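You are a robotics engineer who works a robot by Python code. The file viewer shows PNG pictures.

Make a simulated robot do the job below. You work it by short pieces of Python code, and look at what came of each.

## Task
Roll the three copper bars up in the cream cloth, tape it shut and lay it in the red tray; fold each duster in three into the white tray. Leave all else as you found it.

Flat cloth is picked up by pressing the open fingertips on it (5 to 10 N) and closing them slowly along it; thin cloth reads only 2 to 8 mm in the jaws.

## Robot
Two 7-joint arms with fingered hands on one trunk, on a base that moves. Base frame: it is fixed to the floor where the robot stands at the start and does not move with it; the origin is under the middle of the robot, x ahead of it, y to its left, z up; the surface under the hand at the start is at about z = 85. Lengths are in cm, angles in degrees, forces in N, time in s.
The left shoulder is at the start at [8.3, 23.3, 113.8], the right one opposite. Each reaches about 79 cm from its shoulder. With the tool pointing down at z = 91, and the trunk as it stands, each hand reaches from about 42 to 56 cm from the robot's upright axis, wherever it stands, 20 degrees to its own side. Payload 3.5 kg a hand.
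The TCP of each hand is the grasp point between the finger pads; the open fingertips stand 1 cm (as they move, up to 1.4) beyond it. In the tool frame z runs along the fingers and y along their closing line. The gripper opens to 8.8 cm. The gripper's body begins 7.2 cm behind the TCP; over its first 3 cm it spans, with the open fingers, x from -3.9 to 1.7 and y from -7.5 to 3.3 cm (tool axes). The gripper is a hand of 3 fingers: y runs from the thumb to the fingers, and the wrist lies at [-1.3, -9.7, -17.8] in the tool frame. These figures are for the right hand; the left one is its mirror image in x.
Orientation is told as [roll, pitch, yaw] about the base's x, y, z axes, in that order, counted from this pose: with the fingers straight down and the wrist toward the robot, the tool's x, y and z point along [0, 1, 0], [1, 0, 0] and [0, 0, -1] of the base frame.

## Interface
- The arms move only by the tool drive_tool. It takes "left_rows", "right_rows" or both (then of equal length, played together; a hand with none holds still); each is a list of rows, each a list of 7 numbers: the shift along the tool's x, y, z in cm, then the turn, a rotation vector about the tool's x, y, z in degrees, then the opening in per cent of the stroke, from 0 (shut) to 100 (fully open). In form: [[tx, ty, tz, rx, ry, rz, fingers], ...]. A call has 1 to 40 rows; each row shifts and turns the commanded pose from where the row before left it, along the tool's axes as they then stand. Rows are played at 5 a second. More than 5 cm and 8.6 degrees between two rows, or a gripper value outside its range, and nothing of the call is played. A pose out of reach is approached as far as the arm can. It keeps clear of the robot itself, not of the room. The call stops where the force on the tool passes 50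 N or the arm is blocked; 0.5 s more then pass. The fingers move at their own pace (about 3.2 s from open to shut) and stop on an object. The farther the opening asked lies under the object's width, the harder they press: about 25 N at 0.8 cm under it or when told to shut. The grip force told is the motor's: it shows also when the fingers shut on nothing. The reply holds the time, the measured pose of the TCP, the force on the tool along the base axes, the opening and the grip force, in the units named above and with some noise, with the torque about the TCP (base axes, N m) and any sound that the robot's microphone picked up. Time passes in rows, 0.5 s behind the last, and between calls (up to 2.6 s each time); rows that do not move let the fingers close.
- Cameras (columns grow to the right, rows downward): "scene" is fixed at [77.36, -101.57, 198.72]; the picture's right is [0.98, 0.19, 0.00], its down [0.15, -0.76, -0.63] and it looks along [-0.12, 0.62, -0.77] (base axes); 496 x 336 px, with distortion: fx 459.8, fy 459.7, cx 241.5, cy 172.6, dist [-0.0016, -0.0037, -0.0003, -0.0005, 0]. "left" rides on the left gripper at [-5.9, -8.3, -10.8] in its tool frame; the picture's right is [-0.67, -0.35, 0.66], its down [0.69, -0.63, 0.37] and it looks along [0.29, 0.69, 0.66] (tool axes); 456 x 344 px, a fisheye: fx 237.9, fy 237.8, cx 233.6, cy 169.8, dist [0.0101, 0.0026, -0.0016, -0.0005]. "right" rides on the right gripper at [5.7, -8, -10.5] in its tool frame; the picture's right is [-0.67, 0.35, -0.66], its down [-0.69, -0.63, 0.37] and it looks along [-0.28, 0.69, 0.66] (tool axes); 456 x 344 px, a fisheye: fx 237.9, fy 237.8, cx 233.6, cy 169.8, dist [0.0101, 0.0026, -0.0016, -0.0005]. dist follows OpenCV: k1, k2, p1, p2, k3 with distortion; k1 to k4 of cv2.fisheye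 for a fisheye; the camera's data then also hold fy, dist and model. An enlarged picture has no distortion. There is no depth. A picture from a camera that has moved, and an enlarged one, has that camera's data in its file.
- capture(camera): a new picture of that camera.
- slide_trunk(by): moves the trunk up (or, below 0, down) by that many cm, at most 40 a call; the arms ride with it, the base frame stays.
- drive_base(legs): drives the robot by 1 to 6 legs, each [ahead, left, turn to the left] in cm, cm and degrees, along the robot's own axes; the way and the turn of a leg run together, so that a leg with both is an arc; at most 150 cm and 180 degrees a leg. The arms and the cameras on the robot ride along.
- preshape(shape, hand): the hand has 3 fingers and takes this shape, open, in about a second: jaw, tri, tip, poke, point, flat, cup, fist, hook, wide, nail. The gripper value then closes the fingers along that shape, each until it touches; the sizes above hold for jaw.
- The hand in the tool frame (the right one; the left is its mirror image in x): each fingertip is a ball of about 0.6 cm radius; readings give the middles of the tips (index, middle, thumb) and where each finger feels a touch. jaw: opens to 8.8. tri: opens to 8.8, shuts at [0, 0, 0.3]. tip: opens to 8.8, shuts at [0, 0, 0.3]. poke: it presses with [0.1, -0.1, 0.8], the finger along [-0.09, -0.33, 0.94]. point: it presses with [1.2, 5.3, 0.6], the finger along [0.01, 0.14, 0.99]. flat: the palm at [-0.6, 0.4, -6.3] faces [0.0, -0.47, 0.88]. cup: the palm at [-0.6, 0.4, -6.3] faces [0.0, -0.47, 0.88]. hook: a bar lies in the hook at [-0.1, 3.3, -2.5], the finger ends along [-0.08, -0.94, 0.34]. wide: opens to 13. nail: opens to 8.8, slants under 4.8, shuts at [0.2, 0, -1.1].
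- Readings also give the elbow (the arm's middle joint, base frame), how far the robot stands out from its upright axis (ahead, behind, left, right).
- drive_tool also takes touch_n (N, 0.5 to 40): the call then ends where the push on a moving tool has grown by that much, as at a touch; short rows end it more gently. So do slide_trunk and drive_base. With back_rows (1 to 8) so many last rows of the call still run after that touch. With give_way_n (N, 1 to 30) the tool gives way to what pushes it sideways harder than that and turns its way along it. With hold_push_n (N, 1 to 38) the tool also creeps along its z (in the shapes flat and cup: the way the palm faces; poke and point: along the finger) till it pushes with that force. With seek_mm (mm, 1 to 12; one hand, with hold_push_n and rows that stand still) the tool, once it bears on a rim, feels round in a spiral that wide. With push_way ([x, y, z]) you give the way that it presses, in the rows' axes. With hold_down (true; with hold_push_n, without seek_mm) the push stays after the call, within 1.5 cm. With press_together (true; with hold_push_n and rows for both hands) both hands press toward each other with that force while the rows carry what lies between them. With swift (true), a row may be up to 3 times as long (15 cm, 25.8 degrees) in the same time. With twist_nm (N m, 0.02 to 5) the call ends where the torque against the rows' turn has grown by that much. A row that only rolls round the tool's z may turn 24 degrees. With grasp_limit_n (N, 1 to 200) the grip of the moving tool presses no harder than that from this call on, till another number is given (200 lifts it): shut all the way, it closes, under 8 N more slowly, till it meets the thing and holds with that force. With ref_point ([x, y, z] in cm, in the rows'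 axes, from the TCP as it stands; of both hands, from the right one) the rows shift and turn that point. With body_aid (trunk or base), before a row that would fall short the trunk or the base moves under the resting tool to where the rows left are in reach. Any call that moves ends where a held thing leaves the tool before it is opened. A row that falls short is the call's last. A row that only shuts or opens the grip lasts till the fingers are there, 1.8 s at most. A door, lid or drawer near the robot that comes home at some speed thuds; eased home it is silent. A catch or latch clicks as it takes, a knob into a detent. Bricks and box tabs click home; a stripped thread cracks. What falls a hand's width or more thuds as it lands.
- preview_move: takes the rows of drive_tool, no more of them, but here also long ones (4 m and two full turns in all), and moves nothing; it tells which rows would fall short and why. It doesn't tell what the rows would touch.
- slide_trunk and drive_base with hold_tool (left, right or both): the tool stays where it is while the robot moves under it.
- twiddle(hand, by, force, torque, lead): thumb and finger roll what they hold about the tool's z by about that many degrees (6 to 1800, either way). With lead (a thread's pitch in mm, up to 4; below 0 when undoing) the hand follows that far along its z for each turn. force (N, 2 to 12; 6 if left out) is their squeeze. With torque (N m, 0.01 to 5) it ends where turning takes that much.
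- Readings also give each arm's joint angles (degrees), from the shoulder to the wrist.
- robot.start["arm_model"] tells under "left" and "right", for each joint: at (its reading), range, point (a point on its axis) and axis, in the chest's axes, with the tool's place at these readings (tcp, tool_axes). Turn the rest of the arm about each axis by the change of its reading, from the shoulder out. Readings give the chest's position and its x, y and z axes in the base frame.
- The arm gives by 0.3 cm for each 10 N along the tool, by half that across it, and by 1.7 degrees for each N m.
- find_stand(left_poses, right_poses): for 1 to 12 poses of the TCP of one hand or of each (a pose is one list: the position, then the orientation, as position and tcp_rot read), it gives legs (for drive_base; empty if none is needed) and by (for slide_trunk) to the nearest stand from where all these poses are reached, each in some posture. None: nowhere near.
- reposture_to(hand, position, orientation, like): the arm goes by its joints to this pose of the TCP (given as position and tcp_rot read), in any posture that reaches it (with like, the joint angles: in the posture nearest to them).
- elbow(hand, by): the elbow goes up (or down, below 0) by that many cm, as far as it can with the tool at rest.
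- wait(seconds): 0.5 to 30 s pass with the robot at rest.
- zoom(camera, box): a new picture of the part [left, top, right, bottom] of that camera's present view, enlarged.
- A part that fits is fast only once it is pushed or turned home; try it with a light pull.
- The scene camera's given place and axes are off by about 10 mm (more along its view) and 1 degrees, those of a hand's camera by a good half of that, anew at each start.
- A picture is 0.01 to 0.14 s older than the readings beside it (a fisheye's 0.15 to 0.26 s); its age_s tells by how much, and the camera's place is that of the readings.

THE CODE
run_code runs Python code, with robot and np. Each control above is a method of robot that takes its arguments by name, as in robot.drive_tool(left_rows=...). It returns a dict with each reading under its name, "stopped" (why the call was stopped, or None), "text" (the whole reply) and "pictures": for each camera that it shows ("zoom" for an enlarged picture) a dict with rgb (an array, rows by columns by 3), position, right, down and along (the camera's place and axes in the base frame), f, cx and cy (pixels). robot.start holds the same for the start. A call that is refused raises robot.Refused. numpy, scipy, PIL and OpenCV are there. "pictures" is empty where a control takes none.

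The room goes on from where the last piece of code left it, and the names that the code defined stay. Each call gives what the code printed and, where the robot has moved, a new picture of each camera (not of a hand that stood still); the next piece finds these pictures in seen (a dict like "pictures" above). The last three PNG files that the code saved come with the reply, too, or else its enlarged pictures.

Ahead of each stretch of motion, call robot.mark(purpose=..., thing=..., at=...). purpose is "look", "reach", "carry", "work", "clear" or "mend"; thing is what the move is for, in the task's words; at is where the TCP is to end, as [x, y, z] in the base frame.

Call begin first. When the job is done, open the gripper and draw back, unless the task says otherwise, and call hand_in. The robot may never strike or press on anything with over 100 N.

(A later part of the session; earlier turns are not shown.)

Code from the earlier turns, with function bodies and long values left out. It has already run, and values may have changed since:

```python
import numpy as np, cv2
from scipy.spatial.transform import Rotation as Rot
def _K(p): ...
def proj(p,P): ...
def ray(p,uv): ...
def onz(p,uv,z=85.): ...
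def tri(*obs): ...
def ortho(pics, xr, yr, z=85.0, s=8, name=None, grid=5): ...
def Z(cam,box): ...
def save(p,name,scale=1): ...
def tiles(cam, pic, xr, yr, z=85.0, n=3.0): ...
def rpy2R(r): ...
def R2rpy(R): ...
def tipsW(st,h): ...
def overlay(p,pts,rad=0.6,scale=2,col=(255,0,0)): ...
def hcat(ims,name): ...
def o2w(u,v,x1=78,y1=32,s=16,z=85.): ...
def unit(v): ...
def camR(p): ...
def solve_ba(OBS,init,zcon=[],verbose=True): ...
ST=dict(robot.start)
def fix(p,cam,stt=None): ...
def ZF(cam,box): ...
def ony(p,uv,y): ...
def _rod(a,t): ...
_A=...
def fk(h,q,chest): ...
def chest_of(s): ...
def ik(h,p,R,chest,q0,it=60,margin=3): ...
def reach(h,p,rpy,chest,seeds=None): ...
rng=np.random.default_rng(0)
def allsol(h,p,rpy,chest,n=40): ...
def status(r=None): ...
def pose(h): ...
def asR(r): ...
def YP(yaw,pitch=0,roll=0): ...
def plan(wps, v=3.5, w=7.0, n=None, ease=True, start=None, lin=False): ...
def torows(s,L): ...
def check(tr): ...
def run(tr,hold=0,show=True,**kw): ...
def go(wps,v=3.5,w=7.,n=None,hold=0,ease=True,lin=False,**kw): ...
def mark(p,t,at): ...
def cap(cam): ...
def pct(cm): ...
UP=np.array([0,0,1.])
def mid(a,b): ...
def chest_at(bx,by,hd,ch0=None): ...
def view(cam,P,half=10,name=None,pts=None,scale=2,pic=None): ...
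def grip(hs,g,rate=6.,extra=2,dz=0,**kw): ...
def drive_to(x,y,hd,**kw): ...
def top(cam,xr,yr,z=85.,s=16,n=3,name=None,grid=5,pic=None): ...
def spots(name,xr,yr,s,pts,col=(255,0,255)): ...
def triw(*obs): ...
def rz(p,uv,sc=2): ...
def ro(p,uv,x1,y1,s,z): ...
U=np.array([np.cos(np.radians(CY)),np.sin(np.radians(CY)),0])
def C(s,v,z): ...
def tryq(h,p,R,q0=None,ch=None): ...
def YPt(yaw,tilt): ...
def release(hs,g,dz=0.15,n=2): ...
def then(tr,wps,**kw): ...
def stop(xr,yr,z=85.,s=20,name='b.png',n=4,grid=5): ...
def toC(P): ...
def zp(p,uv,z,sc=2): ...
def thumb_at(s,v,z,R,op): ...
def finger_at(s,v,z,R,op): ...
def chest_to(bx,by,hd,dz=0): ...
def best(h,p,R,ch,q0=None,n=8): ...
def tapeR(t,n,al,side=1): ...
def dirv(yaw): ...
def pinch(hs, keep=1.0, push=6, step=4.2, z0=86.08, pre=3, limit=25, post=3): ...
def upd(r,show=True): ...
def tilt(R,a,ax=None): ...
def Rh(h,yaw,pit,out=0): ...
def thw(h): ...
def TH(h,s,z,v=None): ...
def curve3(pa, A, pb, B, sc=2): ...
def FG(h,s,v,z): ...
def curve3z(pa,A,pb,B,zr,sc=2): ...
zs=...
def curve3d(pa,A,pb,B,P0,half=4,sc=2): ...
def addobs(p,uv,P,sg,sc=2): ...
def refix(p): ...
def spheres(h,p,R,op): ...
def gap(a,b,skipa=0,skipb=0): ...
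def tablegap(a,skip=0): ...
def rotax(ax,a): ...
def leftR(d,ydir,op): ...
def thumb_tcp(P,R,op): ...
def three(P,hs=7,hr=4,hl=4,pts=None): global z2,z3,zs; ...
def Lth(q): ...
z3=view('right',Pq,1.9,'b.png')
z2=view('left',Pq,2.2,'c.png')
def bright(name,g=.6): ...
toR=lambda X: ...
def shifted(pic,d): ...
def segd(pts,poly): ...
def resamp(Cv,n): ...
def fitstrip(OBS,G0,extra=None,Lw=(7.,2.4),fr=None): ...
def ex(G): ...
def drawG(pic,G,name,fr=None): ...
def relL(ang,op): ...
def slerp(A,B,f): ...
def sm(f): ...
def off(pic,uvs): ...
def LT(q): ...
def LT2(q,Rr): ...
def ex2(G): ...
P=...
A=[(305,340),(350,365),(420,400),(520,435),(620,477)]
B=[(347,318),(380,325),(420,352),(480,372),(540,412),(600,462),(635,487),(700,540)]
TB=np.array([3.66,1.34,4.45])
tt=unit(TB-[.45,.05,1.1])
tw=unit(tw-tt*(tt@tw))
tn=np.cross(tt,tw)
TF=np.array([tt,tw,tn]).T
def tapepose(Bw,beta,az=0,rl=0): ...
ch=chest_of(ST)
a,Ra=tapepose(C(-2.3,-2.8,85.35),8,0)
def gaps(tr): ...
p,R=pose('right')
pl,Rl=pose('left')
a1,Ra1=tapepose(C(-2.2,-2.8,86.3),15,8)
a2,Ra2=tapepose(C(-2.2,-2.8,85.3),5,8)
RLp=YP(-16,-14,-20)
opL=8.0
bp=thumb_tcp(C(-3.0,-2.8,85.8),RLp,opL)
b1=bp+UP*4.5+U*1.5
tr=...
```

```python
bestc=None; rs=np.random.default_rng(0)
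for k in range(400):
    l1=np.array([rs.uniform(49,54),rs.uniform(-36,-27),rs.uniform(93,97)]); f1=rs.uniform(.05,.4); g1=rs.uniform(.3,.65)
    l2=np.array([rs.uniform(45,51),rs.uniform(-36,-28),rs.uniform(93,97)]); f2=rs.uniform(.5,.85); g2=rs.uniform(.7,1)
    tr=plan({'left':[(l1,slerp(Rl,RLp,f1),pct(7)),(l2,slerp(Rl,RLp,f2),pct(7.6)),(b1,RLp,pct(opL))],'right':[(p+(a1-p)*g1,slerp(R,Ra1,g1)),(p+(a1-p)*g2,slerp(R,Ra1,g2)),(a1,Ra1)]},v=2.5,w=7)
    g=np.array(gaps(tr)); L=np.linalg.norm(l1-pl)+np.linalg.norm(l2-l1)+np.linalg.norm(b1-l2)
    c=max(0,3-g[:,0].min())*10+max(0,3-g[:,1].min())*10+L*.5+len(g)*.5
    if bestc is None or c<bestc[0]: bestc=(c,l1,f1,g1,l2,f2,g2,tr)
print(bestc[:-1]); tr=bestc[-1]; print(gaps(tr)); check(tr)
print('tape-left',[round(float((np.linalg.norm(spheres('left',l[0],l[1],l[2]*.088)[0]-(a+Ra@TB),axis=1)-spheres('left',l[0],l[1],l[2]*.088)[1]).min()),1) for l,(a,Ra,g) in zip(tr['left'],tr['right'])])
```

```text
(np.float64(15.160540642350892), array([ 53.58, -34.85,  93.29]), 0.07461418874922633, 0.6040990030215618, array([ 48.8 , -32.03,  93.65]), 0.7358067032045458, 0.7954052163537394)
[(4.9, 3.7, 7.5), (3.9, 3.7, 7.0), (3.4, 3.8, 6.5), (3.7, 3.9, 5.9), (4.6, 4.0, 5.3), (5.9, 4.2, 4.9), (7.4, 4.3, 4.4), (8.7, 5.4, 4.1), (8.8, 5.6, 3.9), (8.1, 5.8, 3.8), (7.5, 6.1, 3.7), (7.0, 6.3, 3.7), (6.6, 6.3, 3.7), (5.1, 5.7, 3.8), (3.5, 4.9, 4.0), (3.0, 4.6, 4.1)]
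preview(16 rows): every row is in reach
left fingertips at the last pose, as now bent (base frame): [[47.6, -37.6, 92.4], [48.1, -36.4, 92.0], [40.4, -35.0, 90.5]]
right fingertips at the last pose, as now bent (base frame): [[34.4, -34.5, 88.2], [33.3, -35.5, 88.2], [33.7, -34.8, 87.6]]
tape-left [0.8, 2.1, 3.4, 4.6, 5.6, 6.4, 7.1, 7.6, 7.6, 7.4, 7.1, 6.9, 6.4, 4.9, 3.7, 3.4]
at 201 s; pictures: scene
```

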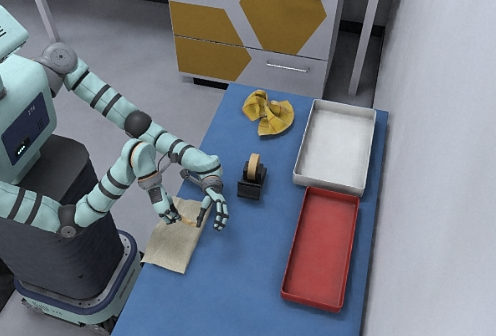

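```python
mark('carry','tape',a1)
r=run(tr,hold=1)
p,R=pose('right'); P=C(-4,-3,86); three(P,7,4.5,5,[p+R@TB])
```

```text
t 204.3 stopped: None | base [-13.88, -22.64, -6.5]
  l [44.08, -36.0, 91.6] [-19.7, -13.9, -16.0] F [3.0, 1.5, -0.1] open 7.76 grip 0.0 q [65, 22, -46, 93, 45, -78, 86]
  r [33.6, -34.71, 88.13] [-28.7, -58.4, -12.5] F [1.9, 2.9, 1.3] open 0.0 grip 6.8 q [45, 14, -70, 100, -6, -146, 125]
  > left joints allow a turn about the tool's z of: [40.0, -90.0]
  > right joints allow a turn about the tool's z of: [40.0, -140.0]
at 206 s; pictures: scene, right, left, a.png, b.png, c.png
```

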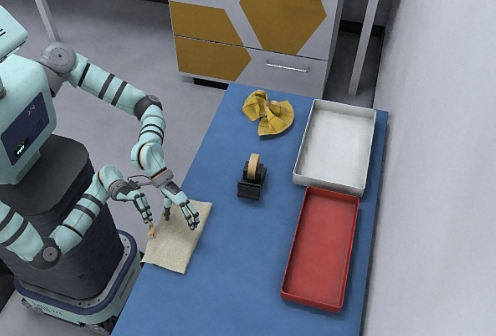

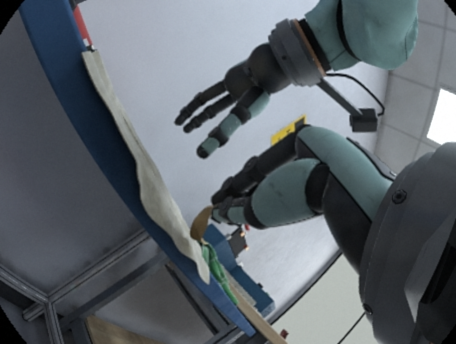

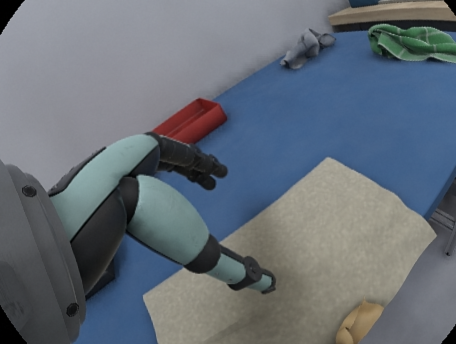

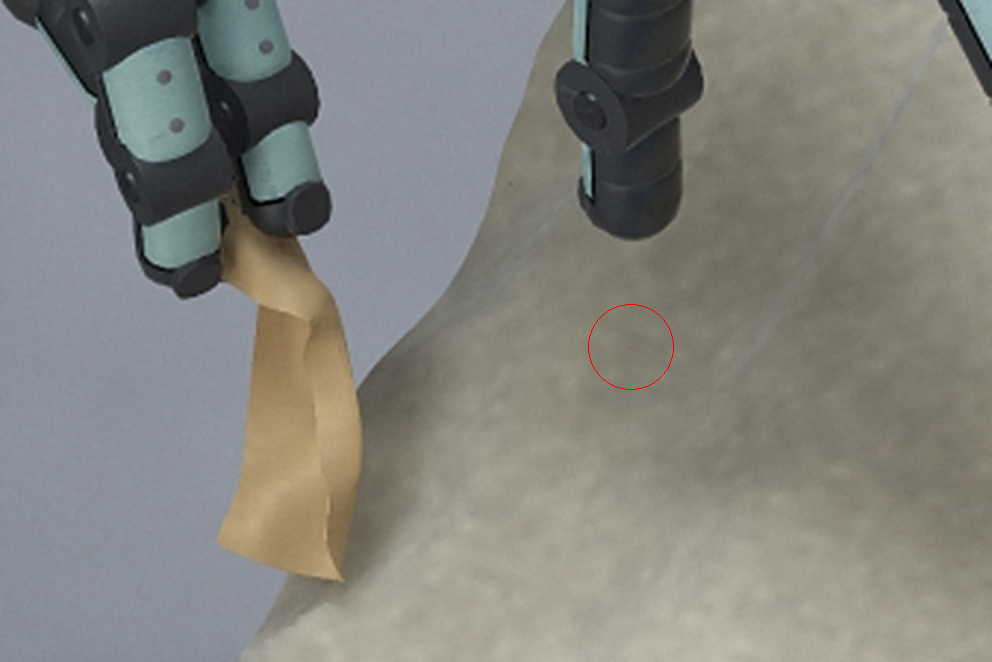

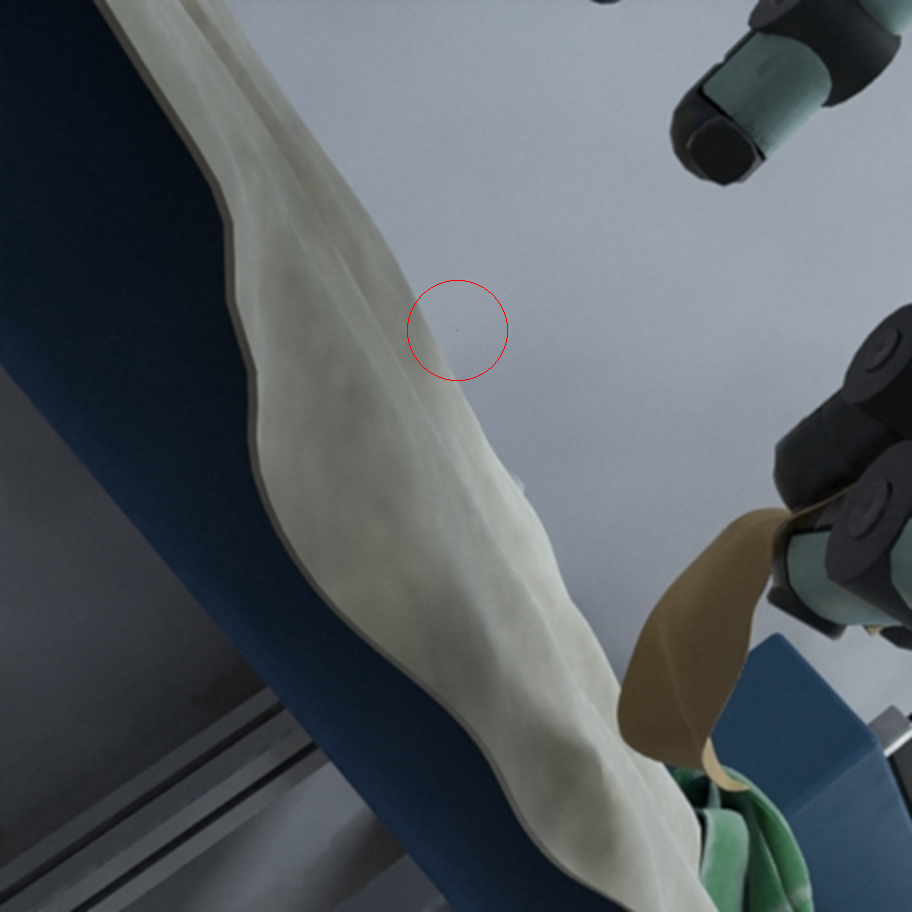

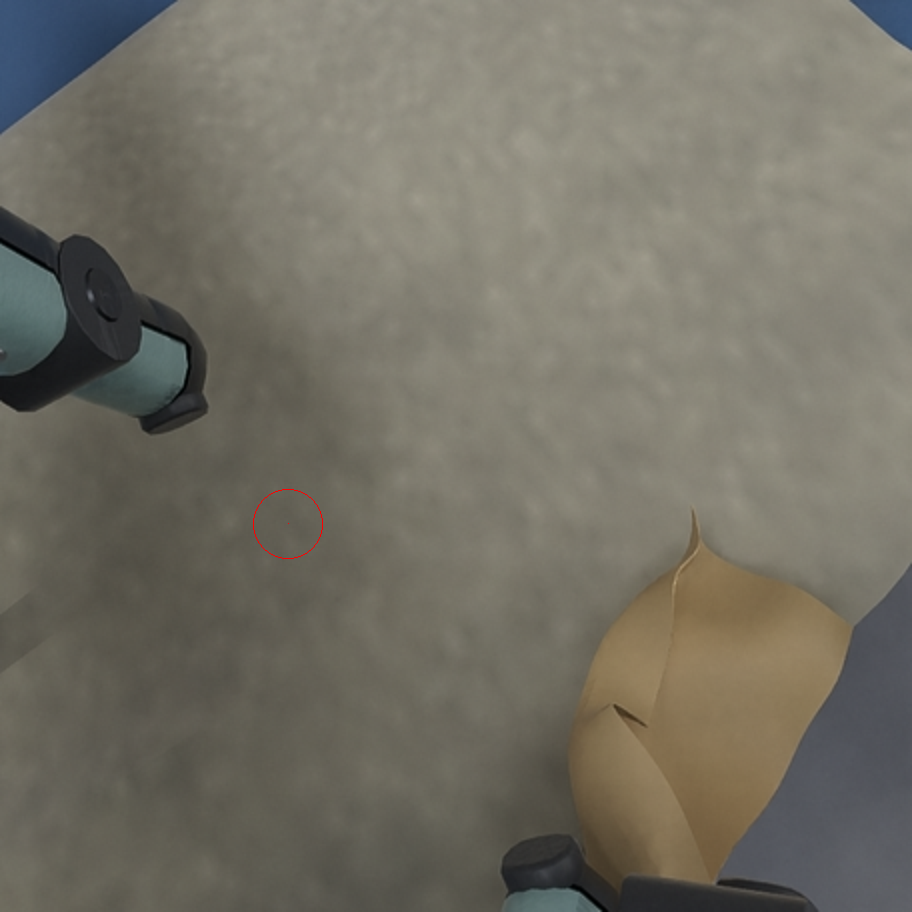

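```python
for nm,a,b in [('corner L',(218,542),(852,628)),('corner R',(343,581),(692,508)),('kink',(312,320),(613,705))]:
    X,e=triw(rz(zs,a),rz(z2,b)); print(nm,toC(X).round(2),toR(X).round(2),e.round(3),((proj(z3,X)+.5)*2).round())
print(toC(p).round(2),toC(z3['position']).round(1),toC(z2['position']).round(1))
Pm=C(-6.5,-4.5,86.3)
za=view('scene',Pm,4,'a.png'); bright('a.png',.7)
zb=view('right',Pm,2.6,'b.png'); bright('b.png',.5)
zc=view('left',Pm,3,'c.png'); bright('c.png',.6)
```

```text
corner L [-6.54 -7.26 86.04] [-2.13 -0.84  4.16] [0.06 0.06] [743. 789.]
corner R [-4.81 -7.09 85.59] [-0.99 -0.32  5.46] [0.04 0.04] [633. 711.]
kink [-6.07 -4.56 87.78] [-0.11  0.72  2.16] [0.08 0.08] [782. 531.]
[-7.87 -3.21 88.13] [-17.7   9.   84.2] [ -9.2  -3.8 102.2]
at 210 s; pictures: a.png, b.png, c.png
```

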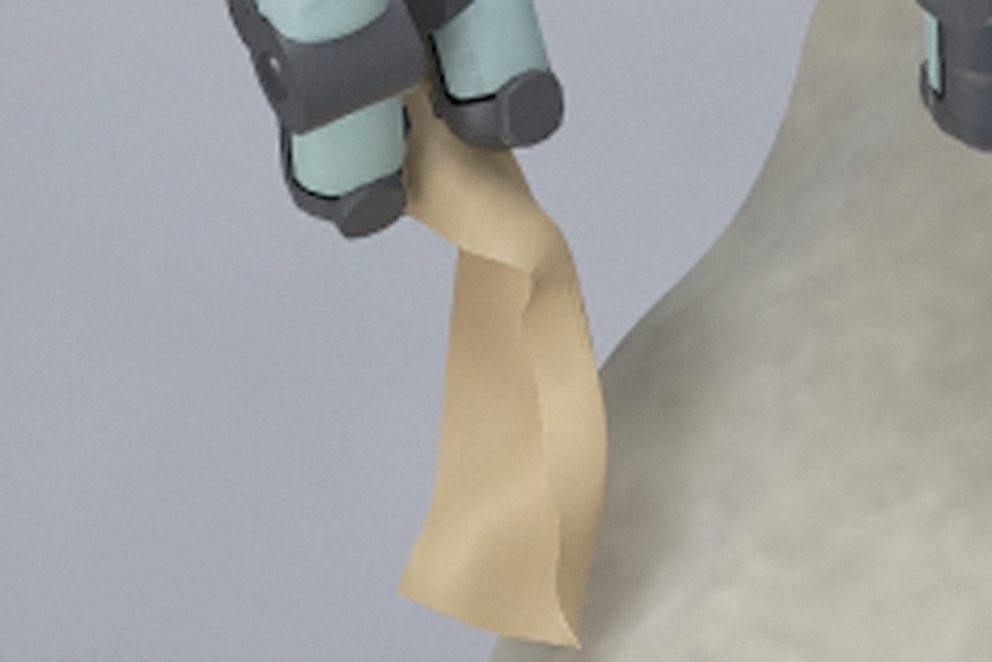

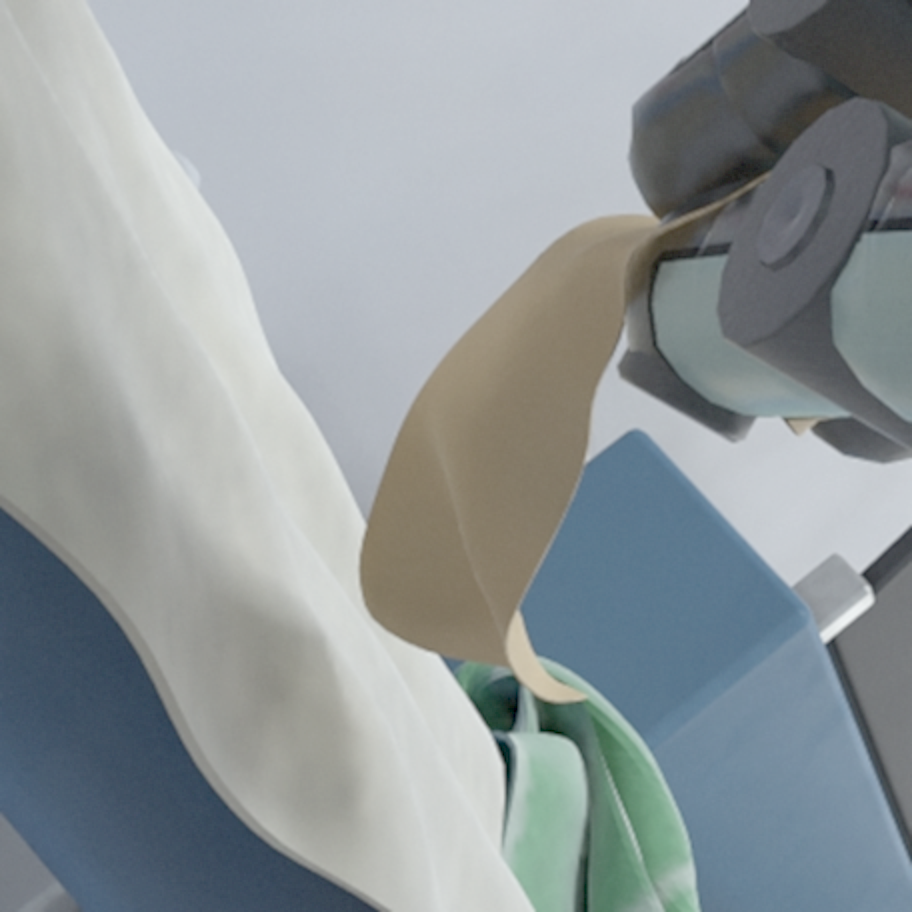

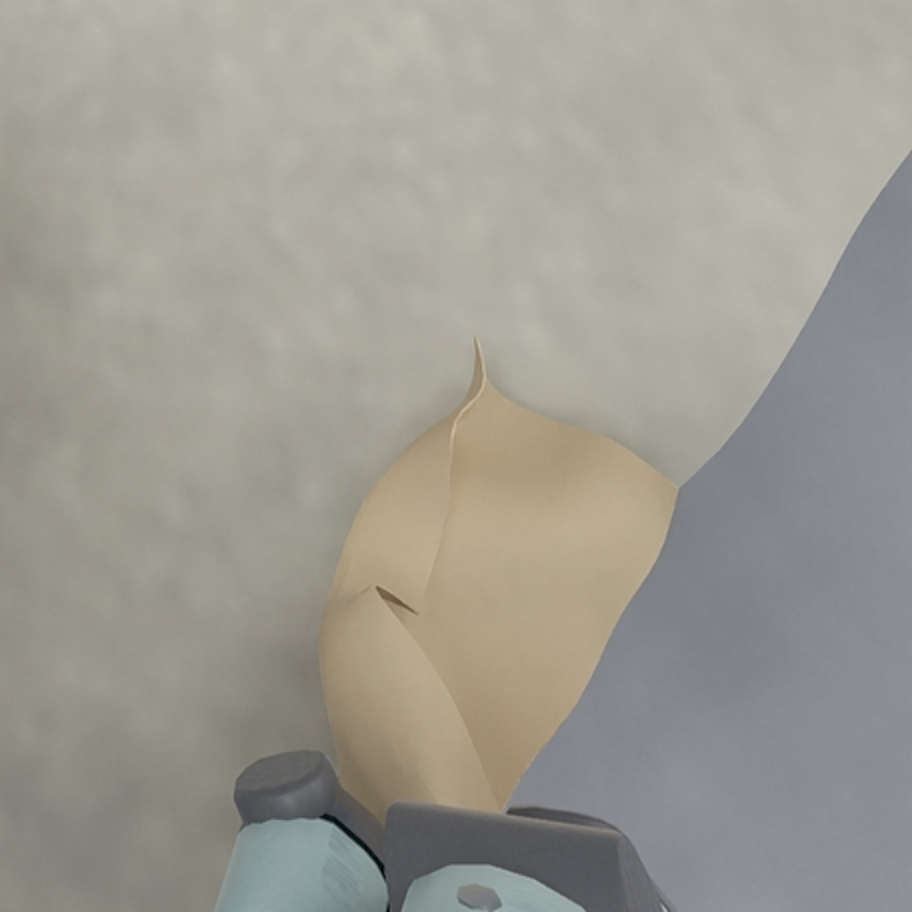

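```python
p,R=pose('right'); pl,Rl=pose('left')
a=C(-6.2,-5.0,93.0); Ra=slerp(R,YP(-15,-25,-10),.7)
b=C(5.5,-1.0,95.5)
tr=plan({'left':[(b,None)],'right':[(a,Ra)]},v=1.1,w=5); print(gaps(tr)); t=check(tr)
if 'every row' in t and min(g[0] for g in gaps(tr))>1.5:
    mark('mend','tape',a); r=run(tr,hold=2)
    p,R=pose('right'); P=p-UP*2.7; three(P,6,4.2,4.5)
```

```text
[(3.0, 4.9, 4.3), (3.1, 5.6, 4.7), (3.4, 6.3, 5.2), (3.9, 7.0, 5.8), (3.9, 7.7, 6.5), (3.8, 8.3, 7.1), (3.7, 8.5, 7.3)]
preview(7 rows): every row is in reach
left fingertips at the last pose, as now bent (base frame): [[51.3, -35.6, 96.5], [51.8, -34.4, 96.0], [42.9, -32.7, 94.2]]
right fingertips at the last pose, as now bent (base frame): [[35.8, -36.4, 92.8], [34.8, -37.6, 93.0], [35.0, -36.7, 92.6]]
t 214.3 stopped: None | base [-13.88, -22.64, -6.5]
  l [47.21, -33.85, 95.5] [-19.8, -13.9, -16.0] F [1.0, 2.5, -1.9] open 7.76 grip 0.0 q [69, 25, -43, 90, 52, -77, 81]
  r [35.08, -36.69, 93.05] [-14.7, -35.0, -15.7] F [1.6, 1.5, -0.4] open 0.0 grip 6.7 q [45, 16, -48, 119, 15, -139, 102]
  > left joints allow a turn about the tool's z of: [110.0, -90.0]
  > right joints allow a turn about the tool's z of: [50.0, -140.0]
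at 215 s; pictures: scene, right, left, a.png, b.png, c.png
```

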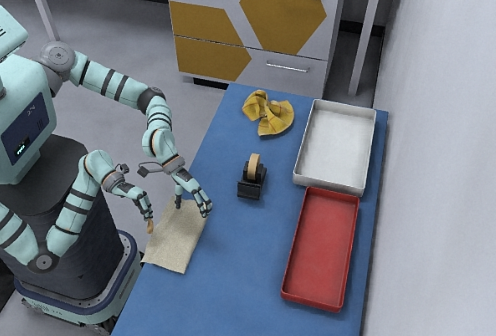

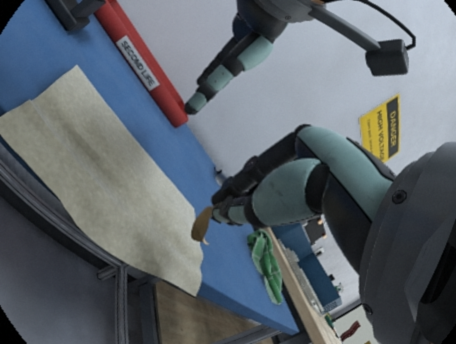

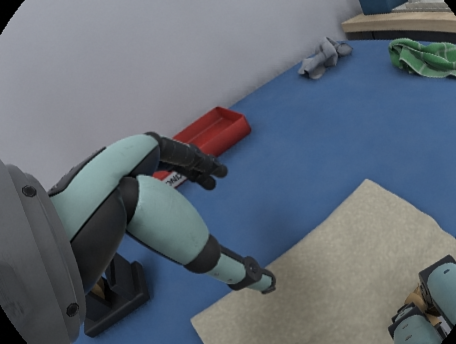

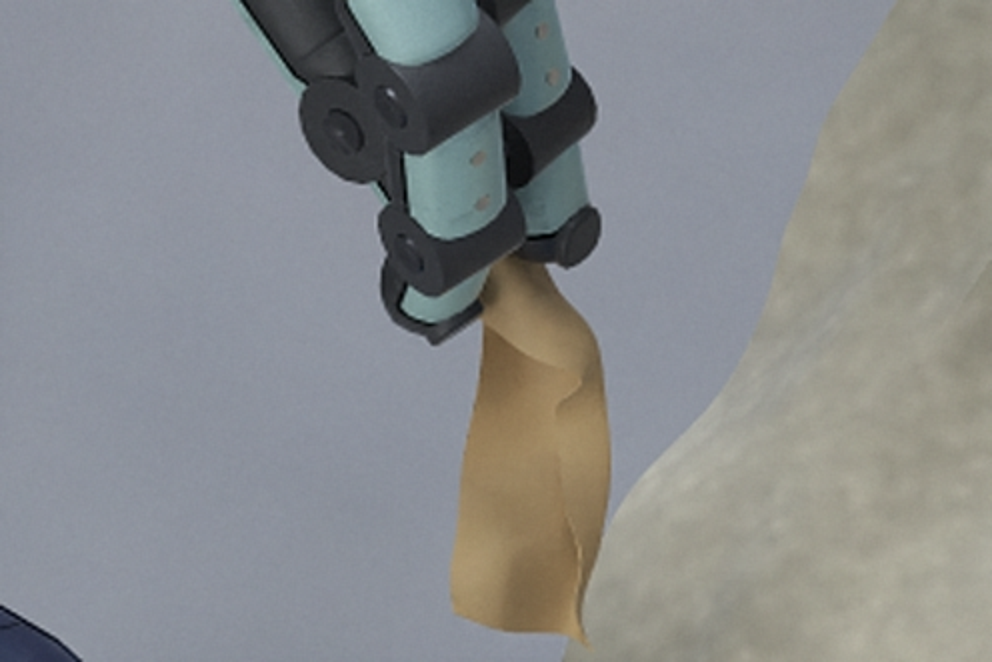

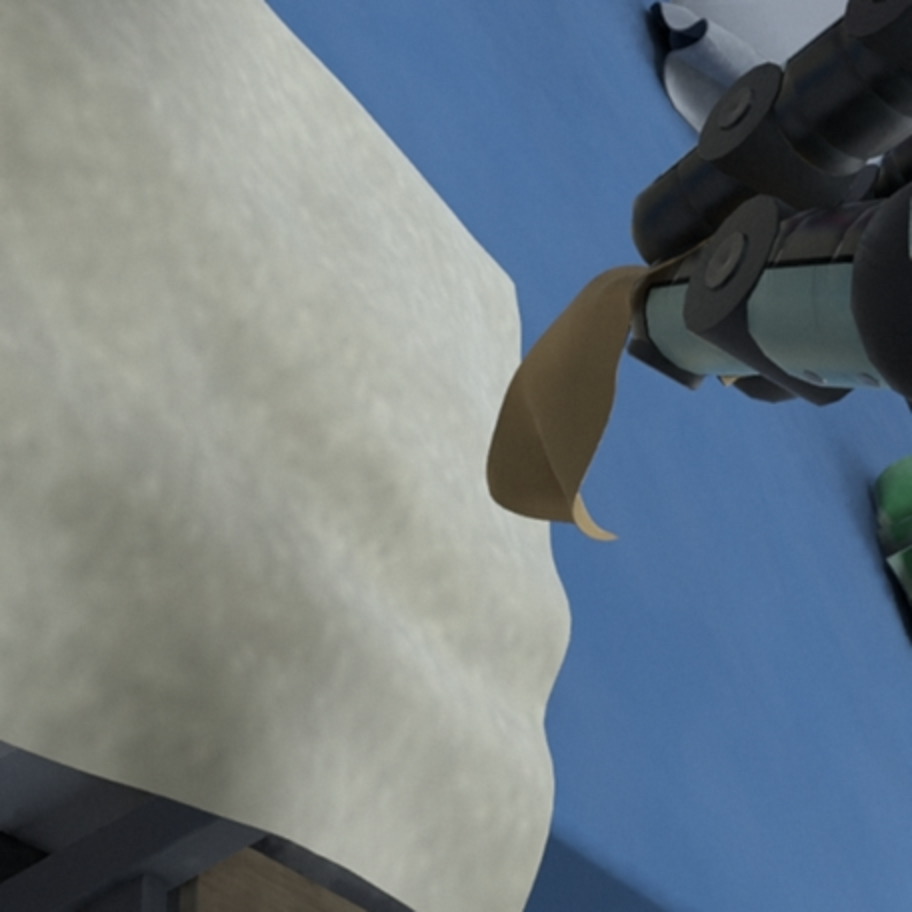

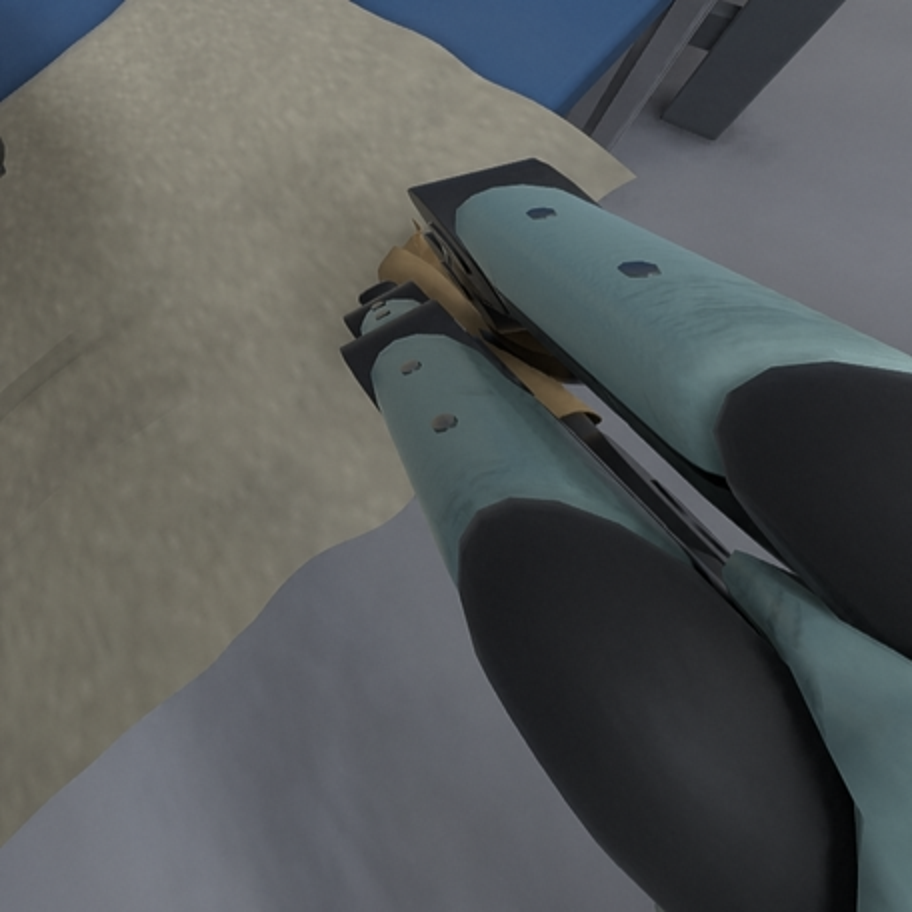

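```python
p,R=pose('right')
for nm,a,b in [('corner L',(452,610),(617,538))]:
    X,e=triw(rz(zs,a),rz(z3,b)); print(nm,toR(X).round(2),e.round(3))
A=[(485,330),(478,380),(465,440),(458,500),(452,560)]
B=[(640,280),(628,335),(612,400),(590,460),(575,500),(575,520),(595,538),(617,538)]
for uv,Xs in zip(A,curve3d(zs,A,z3,B,p-UP*2.5)): print('near',uv,[toR(X).round(2).tolist() for X in Xs])
A=[(560,295),(597,345),(608,420),(610,480),(598,560),(586,645)]
B=[(640,268),(600,275),(560,320),(520,365),(495,425),(487,475),(500,505),(540,520)]
for uv,Xs in zip(A,curve3d(zs,A,z3,B,p-UP*2.5)): print('fold',uv,[toR(X).round(2).tolist() for X in Xs])
zd=view('scene',[60.5,-13.5,90],10,'a.png')
ze=view('scene',p-UP*2.3,3,'b.png')
```

```text
corner L [-2.28 -0.73  4.08] [0.04 0.04]
near (485, 330) [[-0.14, -0.67, 1.53]]
near (478, 380) [[-0.46, -0.79, 2.03]]
near (465, 440) [[-0.83, -1.07, 2.63]]
near (458, 500) [[-1.21, -1.21, 3.23]]
near (452, 560) [[-1.72, -1.1, 3.74]]
fold (560, 295) [[0.49, 0.16, 1.45], [0.62, -0.06, 1.53]]
fold (597, 345) [[0.42, 0.5, 2.11]]
fold (608, 420) [[-0.36, 1.24, 2.65], [0.13, 0.41, 2.98]]
fold (610, 480) [[-0.02, 0.07, 3.74]]
fold (598, 560) [[-0.44, -0.32, 4.6]]
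fold (586, 645) [[-1.01, -0.5, 5.43]]
at 218 s; pictures: a.png, b.png
```

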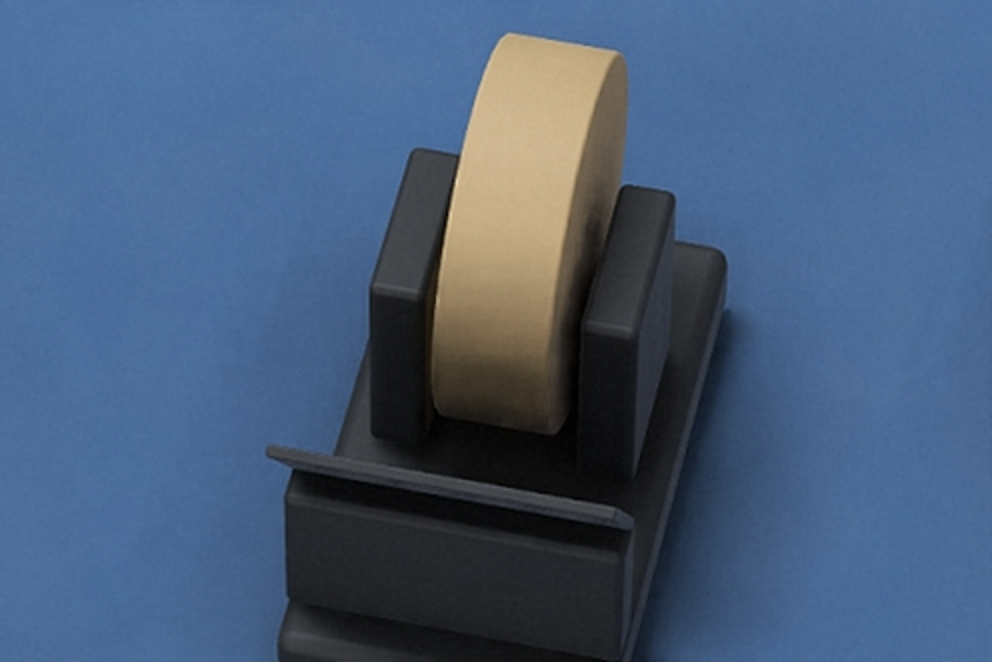

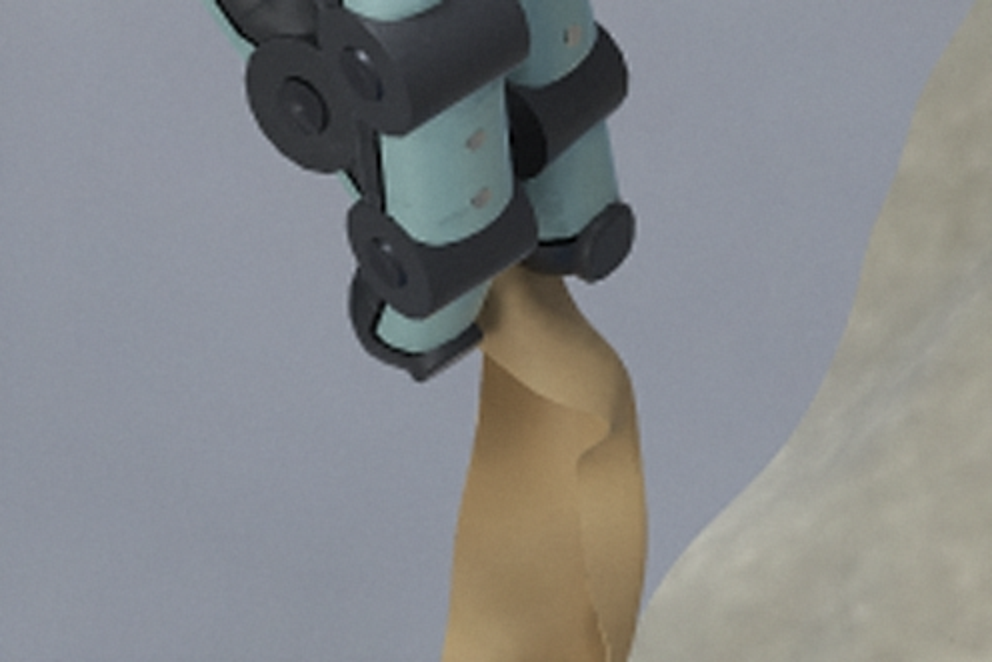

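```python
TB=np.array([-1.6,-.6,4.75]); tt=unit(np.array([-.56,-.15,.81])); tn=np.array([-.45,.87,-.17]); tn=unit(tn-tt*(tt@tn)); tw=np.cross(tn,tt); TF=np.array([tt,tw,tn]).T
ch=chest_of(ST); q0=np.array(ST['right_joint angles'])
def allsol(h,a,Ra,ch,n=14):
    S=[]
    for i in range(n):
        qs=np.array(ST[h+'_joint angles']) if i==0 else rng.uniform(_A[h]['rg'][:,0]*.8,_A[h]['rg'][:,1]*.8)
        q,e=ik(h,a,Ra,ch,qs,it=80)
        if e<.1: S.append(q)
    S.sort(key=lambda q:np.abs(q-ST[h+'_joint angles']).max()); return S
for az in (-25,0,25):
  for rl in (-60,-30,0,30,60):
    for beta in (15,40):
        a,Ra=tapepose(C(-2.3,-2.8,85.4),beta,az,rl); S=allsol('right',a,Ra,ch)
        print(az,rl,beta,np.round(R2rpy(Ra)),'z',Ra[:,2].round(2),'y',Ra[:,1].round(2),len(S),S[0].round() if S else None, fk('right',S[0],ch)[2][3].round() if S else '')
```

```text
-25 -60 15 [ 110.   -0. -130.] z [ 0.73 -0.6   0.33] y [-0.64 -0.77  0.01] 0 None 
-25 -60 40 [  85.   -4. -129.] z [ 0.77 -0.63 -0.09] y [-0.62 -0.78  0.07] 0 None 
-25 -30 15 [ 103.   28. -139.] z [ 0.56 -0.81  0.19] y [-0.67 -0.58 -0.47] 0 None 
-25 -30 40 [  78.   18. -149.] z [ 0.56 -0.8  -0.2 ] y [-0.82 -0.49 -0.3 ] 2 [ 103.  -20. -142.   30. -130.  149.    2.] [ 16. -30. 107.]
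-25 0 15 [  84.   54. -159.] z [ 0.42 -0.9  -0.06] y [-0.56 -0.21 -0.8 ] 6 [  91.  -11.  -95.   33.  135. -161.   -8.] [ 17. -33. 105.]
-25 0 40 [  61.   35. -176.] z [ 0.34 -0.85 -0.4 ] y [-0.82 -0.05 -0.57] 3 [ 103.   -9. -113.   29.  161. -145.  -41.] [ 19. -33. 110.]
-25 30 15 [ 30.  66. 144.] z [ 0.36 -0.87 -0.35] y [-0.33  0.23 -0.92] 5 [  82.    6.  -67.   65.  120. -161.   13.] [ 20. -43. 103.]
-25 30 40 [ 33.  41. 147.] z [ 0.17 -0.76 -0.63] y [-0.63  0.41 -0.66] 8 [  89.    7.  -63.   50.  136. -155.   -8.] [ 21. -43. 107.]
-25 60 15 [-19.  50.  94.] z [ 0.37 -0.71 -0.6 ] y [-0.04  0.64 -0.77] 8 [  76.   20.  -60.   90.   97. -132.    9.] [ 20. -51. 102.]
-25 60 40 [  6.  33. 111.] z [ 0.1  -0.54 -0.83] y [-0.3   0.78 -0.55] 6 [  78.   20.  -50.   73.  119. -132.   -4.] [ 20. -51. 104.]
0 -60 15 [ 110.   -0. -105.] z [ 0.91 -0.24  0.33] y [-0.25 -0.97  0.01] 6 [  41.    0.  -65.   65.   -1. -161.  -91.] [  7. -44.  87.]
0 -60 40 [  85.   -4. -104.] z [ 0.97 -0.24 -0.09] y [-0.23 -0.97  0.07] 6 [ 15. -20. -32.  86.  49.  98. -48.] [ -5. -36.  84.]
0 -30 15 [ 103.   28. -114.] z [ 0.85 -0.49  0.19] y [-0.36 -0.81 -0.47] 10 [  97.   -7. -125.   68.  137. -161.  -12.] [ 19. -35. 107.]
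0 -30 40 [  78.   18. -124.] z [ 0.85 -0.49 -0.2 ] y [-0.53 -0.79 -0.3 ] 7 [  36.  -19.  -33.   77.  -13. -151. -120.] [  4. -36.  88.]
0 0 15 [  84.   54. -134.] z [ 0.77 -0.64 -0.06] y [-0.42 -0.43 -0.8 ] 8 [ 129.  -16. -144.   77.  138.  -85.  -45.] [ 15. -28. 119.]
0 0 40 [  61.   35. -151.] z [ 0.67 -0.63 -0.4 ] y [-0.72 -0.39 -0.57] 3 [ 108.    7. -109.   73. -135.  127.   42.] [ 21. -40. 115.]
0 30 15 [ 30.  66. 169.] z [ 0.69 -0.64 -0.35] y [-0.4   0.07 -0.92] 10 [  80.   18.  -74.   92.  108. -149.   -7.] [ 20. -49. 103.]
0 30 40 [ 33.  41. 172.] z [ 0.47 -0.61 -0.63] y [-0.74  0.11 -0.66] 3 [  84.   15.  -65.   74.  137. -161.  -15.] [ 21. -47. 105.]
0 60 15 [-19.  50. 119.] z [ 0.64 -0.48 -0.6 ] y [-0.31  0.56 -0.77] 7 [  51.    9.  -34.  103.   88. -159.  -16.] [ 13. -49.  91.]
0 60 40 [  6.  33. 136.] z [ 0.32 -0.45 -0.83] y [-0.6   0.59 -0.55] 8 [  88.   30.  -70.   81.  125. -114.  -33.] [ 21. -54. 110.]
25 -60 15 [110.  -0. -80.] z [0.93 0.17 0.33] y [ 0.18 -0.98  0.01] 6 [  1. -20. -17.  87.  25.  52.  25.] [-11. -36.  84.]
25 -60 40 [ 85.  -4. -79.] z [ 0.98  0.19 -0.09] y [ 0.2  -0.98  0.07] 12 [  5.  -6. -32. 107. -67. -62. 169.] [-10. -43.  82.]
25 -30 15 [103.  28. -89.] z [ 0.98 -0.09  0.19] y [ 0.01 -0.88 -0.47] 11 [  44.   16.  -71.   97.   15. -148.  -87.] [  8. -52.  88.]
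25 -30 40 [ 78.  18. -99.] z [ 0.98 -0.09 -0.2 ] y [-0.15 -0.94 -0.3 ] 7 [  96.   18. -110.  104.  112. -161.  -41.] [ 22. -47. 110.]
25 0 15 [  84.   54. -109.] z [ 0.97 -0.26 -0.06] y [-0.2  -0.56 -0.8 ] 5 [  79.   22.  -92.  105.   97. -161.  -21.] [ 20. -52. 103.]
25 0 40 [  61.   35. -126.] z [ 0.87 -0.29 -0.4 ] y [-0.48 -0.66 -0.57] 5 [  88.   22.  -87.   99.  122. -161.  -38.] [ 21. -50. 107.]
25 30 15 [  30.   66. -166.] z [ 0.89 -0.29 -0.35] y [-0.39 -0.1  -0.92] 7 [ 131.   15. -133.  110.   90.  -58.  -36.] [ 19. -41. 127.]
25 30 40 [  33.   41. -163.] z [ 0.69 -0.36 -0.63] y [-0.72 -0.22 -0.66] 5 [  81.   24.  -67.   92.  126. -154.  -38.] [ 20. -52. 105.]
25 60 15 [-19.  50. 144.] z [ 0.78 -0.17 -0.6 ] y [-0.52  0.37 -0.77] 6 [103.  46. -99. 113.  89. -68. -48.] [ 19. -60. 118.]
25 60 40 [  6.  33. 161.] z [ 0.48 -0.27 -0.83] y [-0.79  0.28 -0.55] 2 [  69.   21.  -42.   87.  133. -161.  -28.] [ 18. -53. 100.]
at 218 s; pictures: none, as the robot has not moved
```

```python
TM=np.array([-.55,-.4,3.1])   # middle of the open sticky part
def tapepose2(Mw,beta,az=0,rl=0):
    a,Ra=tapepose(np.zeros(3),beta,az,rl); return Mw-Ra@TM,Ra
for az in (165,180,195):
  for rl in (-25,0,25):
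    for beta in (20,35,50):
        a,Ra=tapepose2(C(-3.3,-2.8,85.5),beta,az,rl); q,e,el=best('right',a,Ra,ch)
        print(az,rl,beta,toC(a).round(1),np.round(R2rpy(Ra)),'z',Ra[:,2].round(2),q,e,el,tablegap(spheres('right',a,Ra,0)))
```

```text
165 -25 20 [-0.5 -4.4 85.5] [95. 30. 46.] z [-0.68  0.73  0.08] [  68.    9.   42.   21.   96. -136.   58.] 1.52 [ 18. -51.  98.] (np.float64(-3.1), 10)
165 -25 35 [-0.7 -4.4 86.3] [80. 24. 39.] z [-0.67  0.73 -0.16] [  65.   17.   -3.   28.  127. -119.   44.] 0.0 [ 18. -53.  98.] (np.float64(-1.4), 10)
165 -25 50 [-1.  -4.3 87.1] [67. 15. 34.] z [-0.61  0.7  -0.38] [  57.   22.  -13.   52.  126. -106.   39.] 0.0 [ 15. -56.  95.] (np.float64(0.3), 10)
165 0 20 [-0.8 -4.7 85.9] [78. 50. 26.] z [-0.57  0.81 -0.13] [  61.    6.   24.   47.  101. -140.   88.] 0.02 [ 16. -49.  95.] (np.float64(-2.7), 10)
165 0 35 [-1.  -4.6 86.7] [64. 39. 16.] z [-0.51  0.79 -0.34] [  53.    9.   11.   64.  101. -128.   81.] 0.01 [ 14. -51.  92.] (np.float64(-1.1), 10)
165 0 50 [-1.4 -4.5 87.3] [54. 26. 11.] z [-0.4   0.75 -0.52] [  47.   16.   -1.   79.   97. -112.   72.] 0.01 [ 11. -54.  91.] (np.float64(0.6), 9)
165 25 20 [-1.  -4.8 86.5] [ 41.  61. -15.] z [-0.48  0.8  -0.37] [  77.  -15.   70.   63.   44. -159.   94.] 0.0 [ 18. -38. 100.] (np.float64(-1.6), 10)
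165 25 35 [-1.3 -4.7 87.1] [ 38.  46. -16.] z [-0.37  0.75 -0.54] [  57.  -10.   30.   80.   76. -157.  107.] 0.0 [ 14. -42.  93.] (np.float64(-0.1), 10)
165 25 50 [-1.8 -4.6 87.7] [ 37.  31. -17.] z [-0.22  0.7  -0.68] [  46.   -1.   10.   94.   73. -137.   99.] 0.0 [ 10. -46.  89.] (np.float64(1.1), 9)
180 -25 20 [-0.2 -3.6 85.5] [95. 30. 61.] z [-0.85  0.53  0.08] [  72.    4.   66.   23.   75. -151.   61.] 5.43 [ 19. -48.  99.] (np.float64(-3.1), 10)
180 -25 35 [-0.3 -3.6 86.3] [80. 24. 54.] z [-0.84  0.53 -0.16] [  71.    7.   40.   24.   93. -144.   49.] 2.94 [ 19. -49. 100.] (np.float64(-1.4), 10)
180 -25 50 [-0.7 -3.6 87.1] [67. 15. 49.] z [-0.77  0.52 -0.38] [  84.   22. -102.   16. -148. -110.   10.] 0.55 [ 21. -51. 105.] (np.float64(0.3), 10)
180 0 20 [-0.4 -4.  85.9] [78. 50. 41.] z [-0.76  0.64 -0.13] [  80.   15.   -9.    5.  119. -126.   57.] 1.32 [ 21. -49. 105.] (np.float64(-2.7), 10)
180 0 35 [-0.6 -4.  86.7] [64. 39. 31.] z [-0.7   0.63 -0.34] [  65.   11.    9.   41.  105. -133.   67.] 0.01 [ 18. -50.  98.] (np.float64(-1.1), 10)
180 0 50 [-1.  -4.  87.3] [54. 26. 26.] z [-0.58  0.62 -0.52] [  56.   17.   -4.   63.  107. -119.   61.] 0.0 [ 15. -54.  94.] (np.float64(0.6), 9)
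180 25 20 [-0.6 -4.1 86.5] [41. 61.  0.] z [-0.67  0.64 -0.37] [  79.   -6.   61.   42.   48. -155.   87.] 0.01 [ 19. -42. 102.] (np.float64(-1.6), 10)
180 25 35 [-0.9 -4.1 87.1] [38. 46. -1.] z [-0.55  0.63 -0.54] [  62.   -4.   25.   66.   83. -157.   98.] 0.02 [ 16. -44.  95.] (np.float64(-0.1), 10)
180 25 50 [-1.4 -4.1 87.7] [37. 31. -2.] z [-0.39  0.62 -0.68] [  51.    4.    7.   83.   84. -136.   89.] 0.0 [ 13. -48.  91.] (np.float64(1.1), 9)
195 -25 20 [-0.1 -2.8 85.5] [95. 30. 76.] z [-0.95  0.29  0.08] [  70.   17.  -30.   25.  161. -144.   63.] 8.33 [ 19. -51. 100.] (np.float64(-3.1), 10)
195 -25 35 [-0.2 -2.8 86.3] [80. 24. 69.] z [-0.94  0.29 -0.16] [  75.    6.   43.   21.   89. -151.   47.] 5.89 [ 20. -48. 102.] (np.float64(-1.4), 10)
195 -25 50 [-0.5 -2.9 87.1] [67. 15. 64.] z [-0.87  0.3  -0.38] [  84.   15. -107.    5. -141. -127.   12.] 4.06 [ 20. -47. 103.] (np.float64(0.3), 10)
195 0 20 [-0.2 -3.2 85.9] [78. 50. 56.] z [-0.9   0.42 -0.13] [  81.   12.    6.    8.  102. -135.   56.] 4.33 [ 21. -49. 106.] (np.float64(-2.7), 10)
195 0 35 [-0.4 -3.2 86.7] [64. 39. 46.] z [-0.84  0.43 -0.34] [  77.   14.   -8.   20.  115. -131.   50.] 1.48 [ 20. -49. 104.] (np.float64(-1.1), 10)
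195 0 50 [-0.8 -3.3 87.3] [54. 26. 41.] z [-0.73  0.45 -0.52] [  68.   15.   -7.   41.  113. -126.   47.] 0.01 [ 18. -51.  99.] (np.float64(0.6), 9)
195 25 20 [-0.3 -3.4 86.5] [41. 61. 15.] z [-0.82  0.45 -0.37] [  81.   11.   -6.   20.   99. -135.   75.] 0.95 [ 21. -48. 105.] (np.float64(-1.6), 10)
195 25 35 [-0.7 -3.4 87.1] [38. 46. 14.] z [-0.7   0.47 -0.54] [  68.    1.   20.   51.   85. -152.   83.] 0.0 [ 18. -45.  98.] (np.float64(-0.1), 10)
195 25 50 [-1.1 -3.6 87.7] [37. 31. 13.] z [-0.54  0.49 -0.68] [  57.    9.    2.   72.   92. -135.   77.] 0.01 [ 15. -50.  94.] (np.float64(1.1), 9)
at 218 s; pictures: none, as the robot has not moved
```

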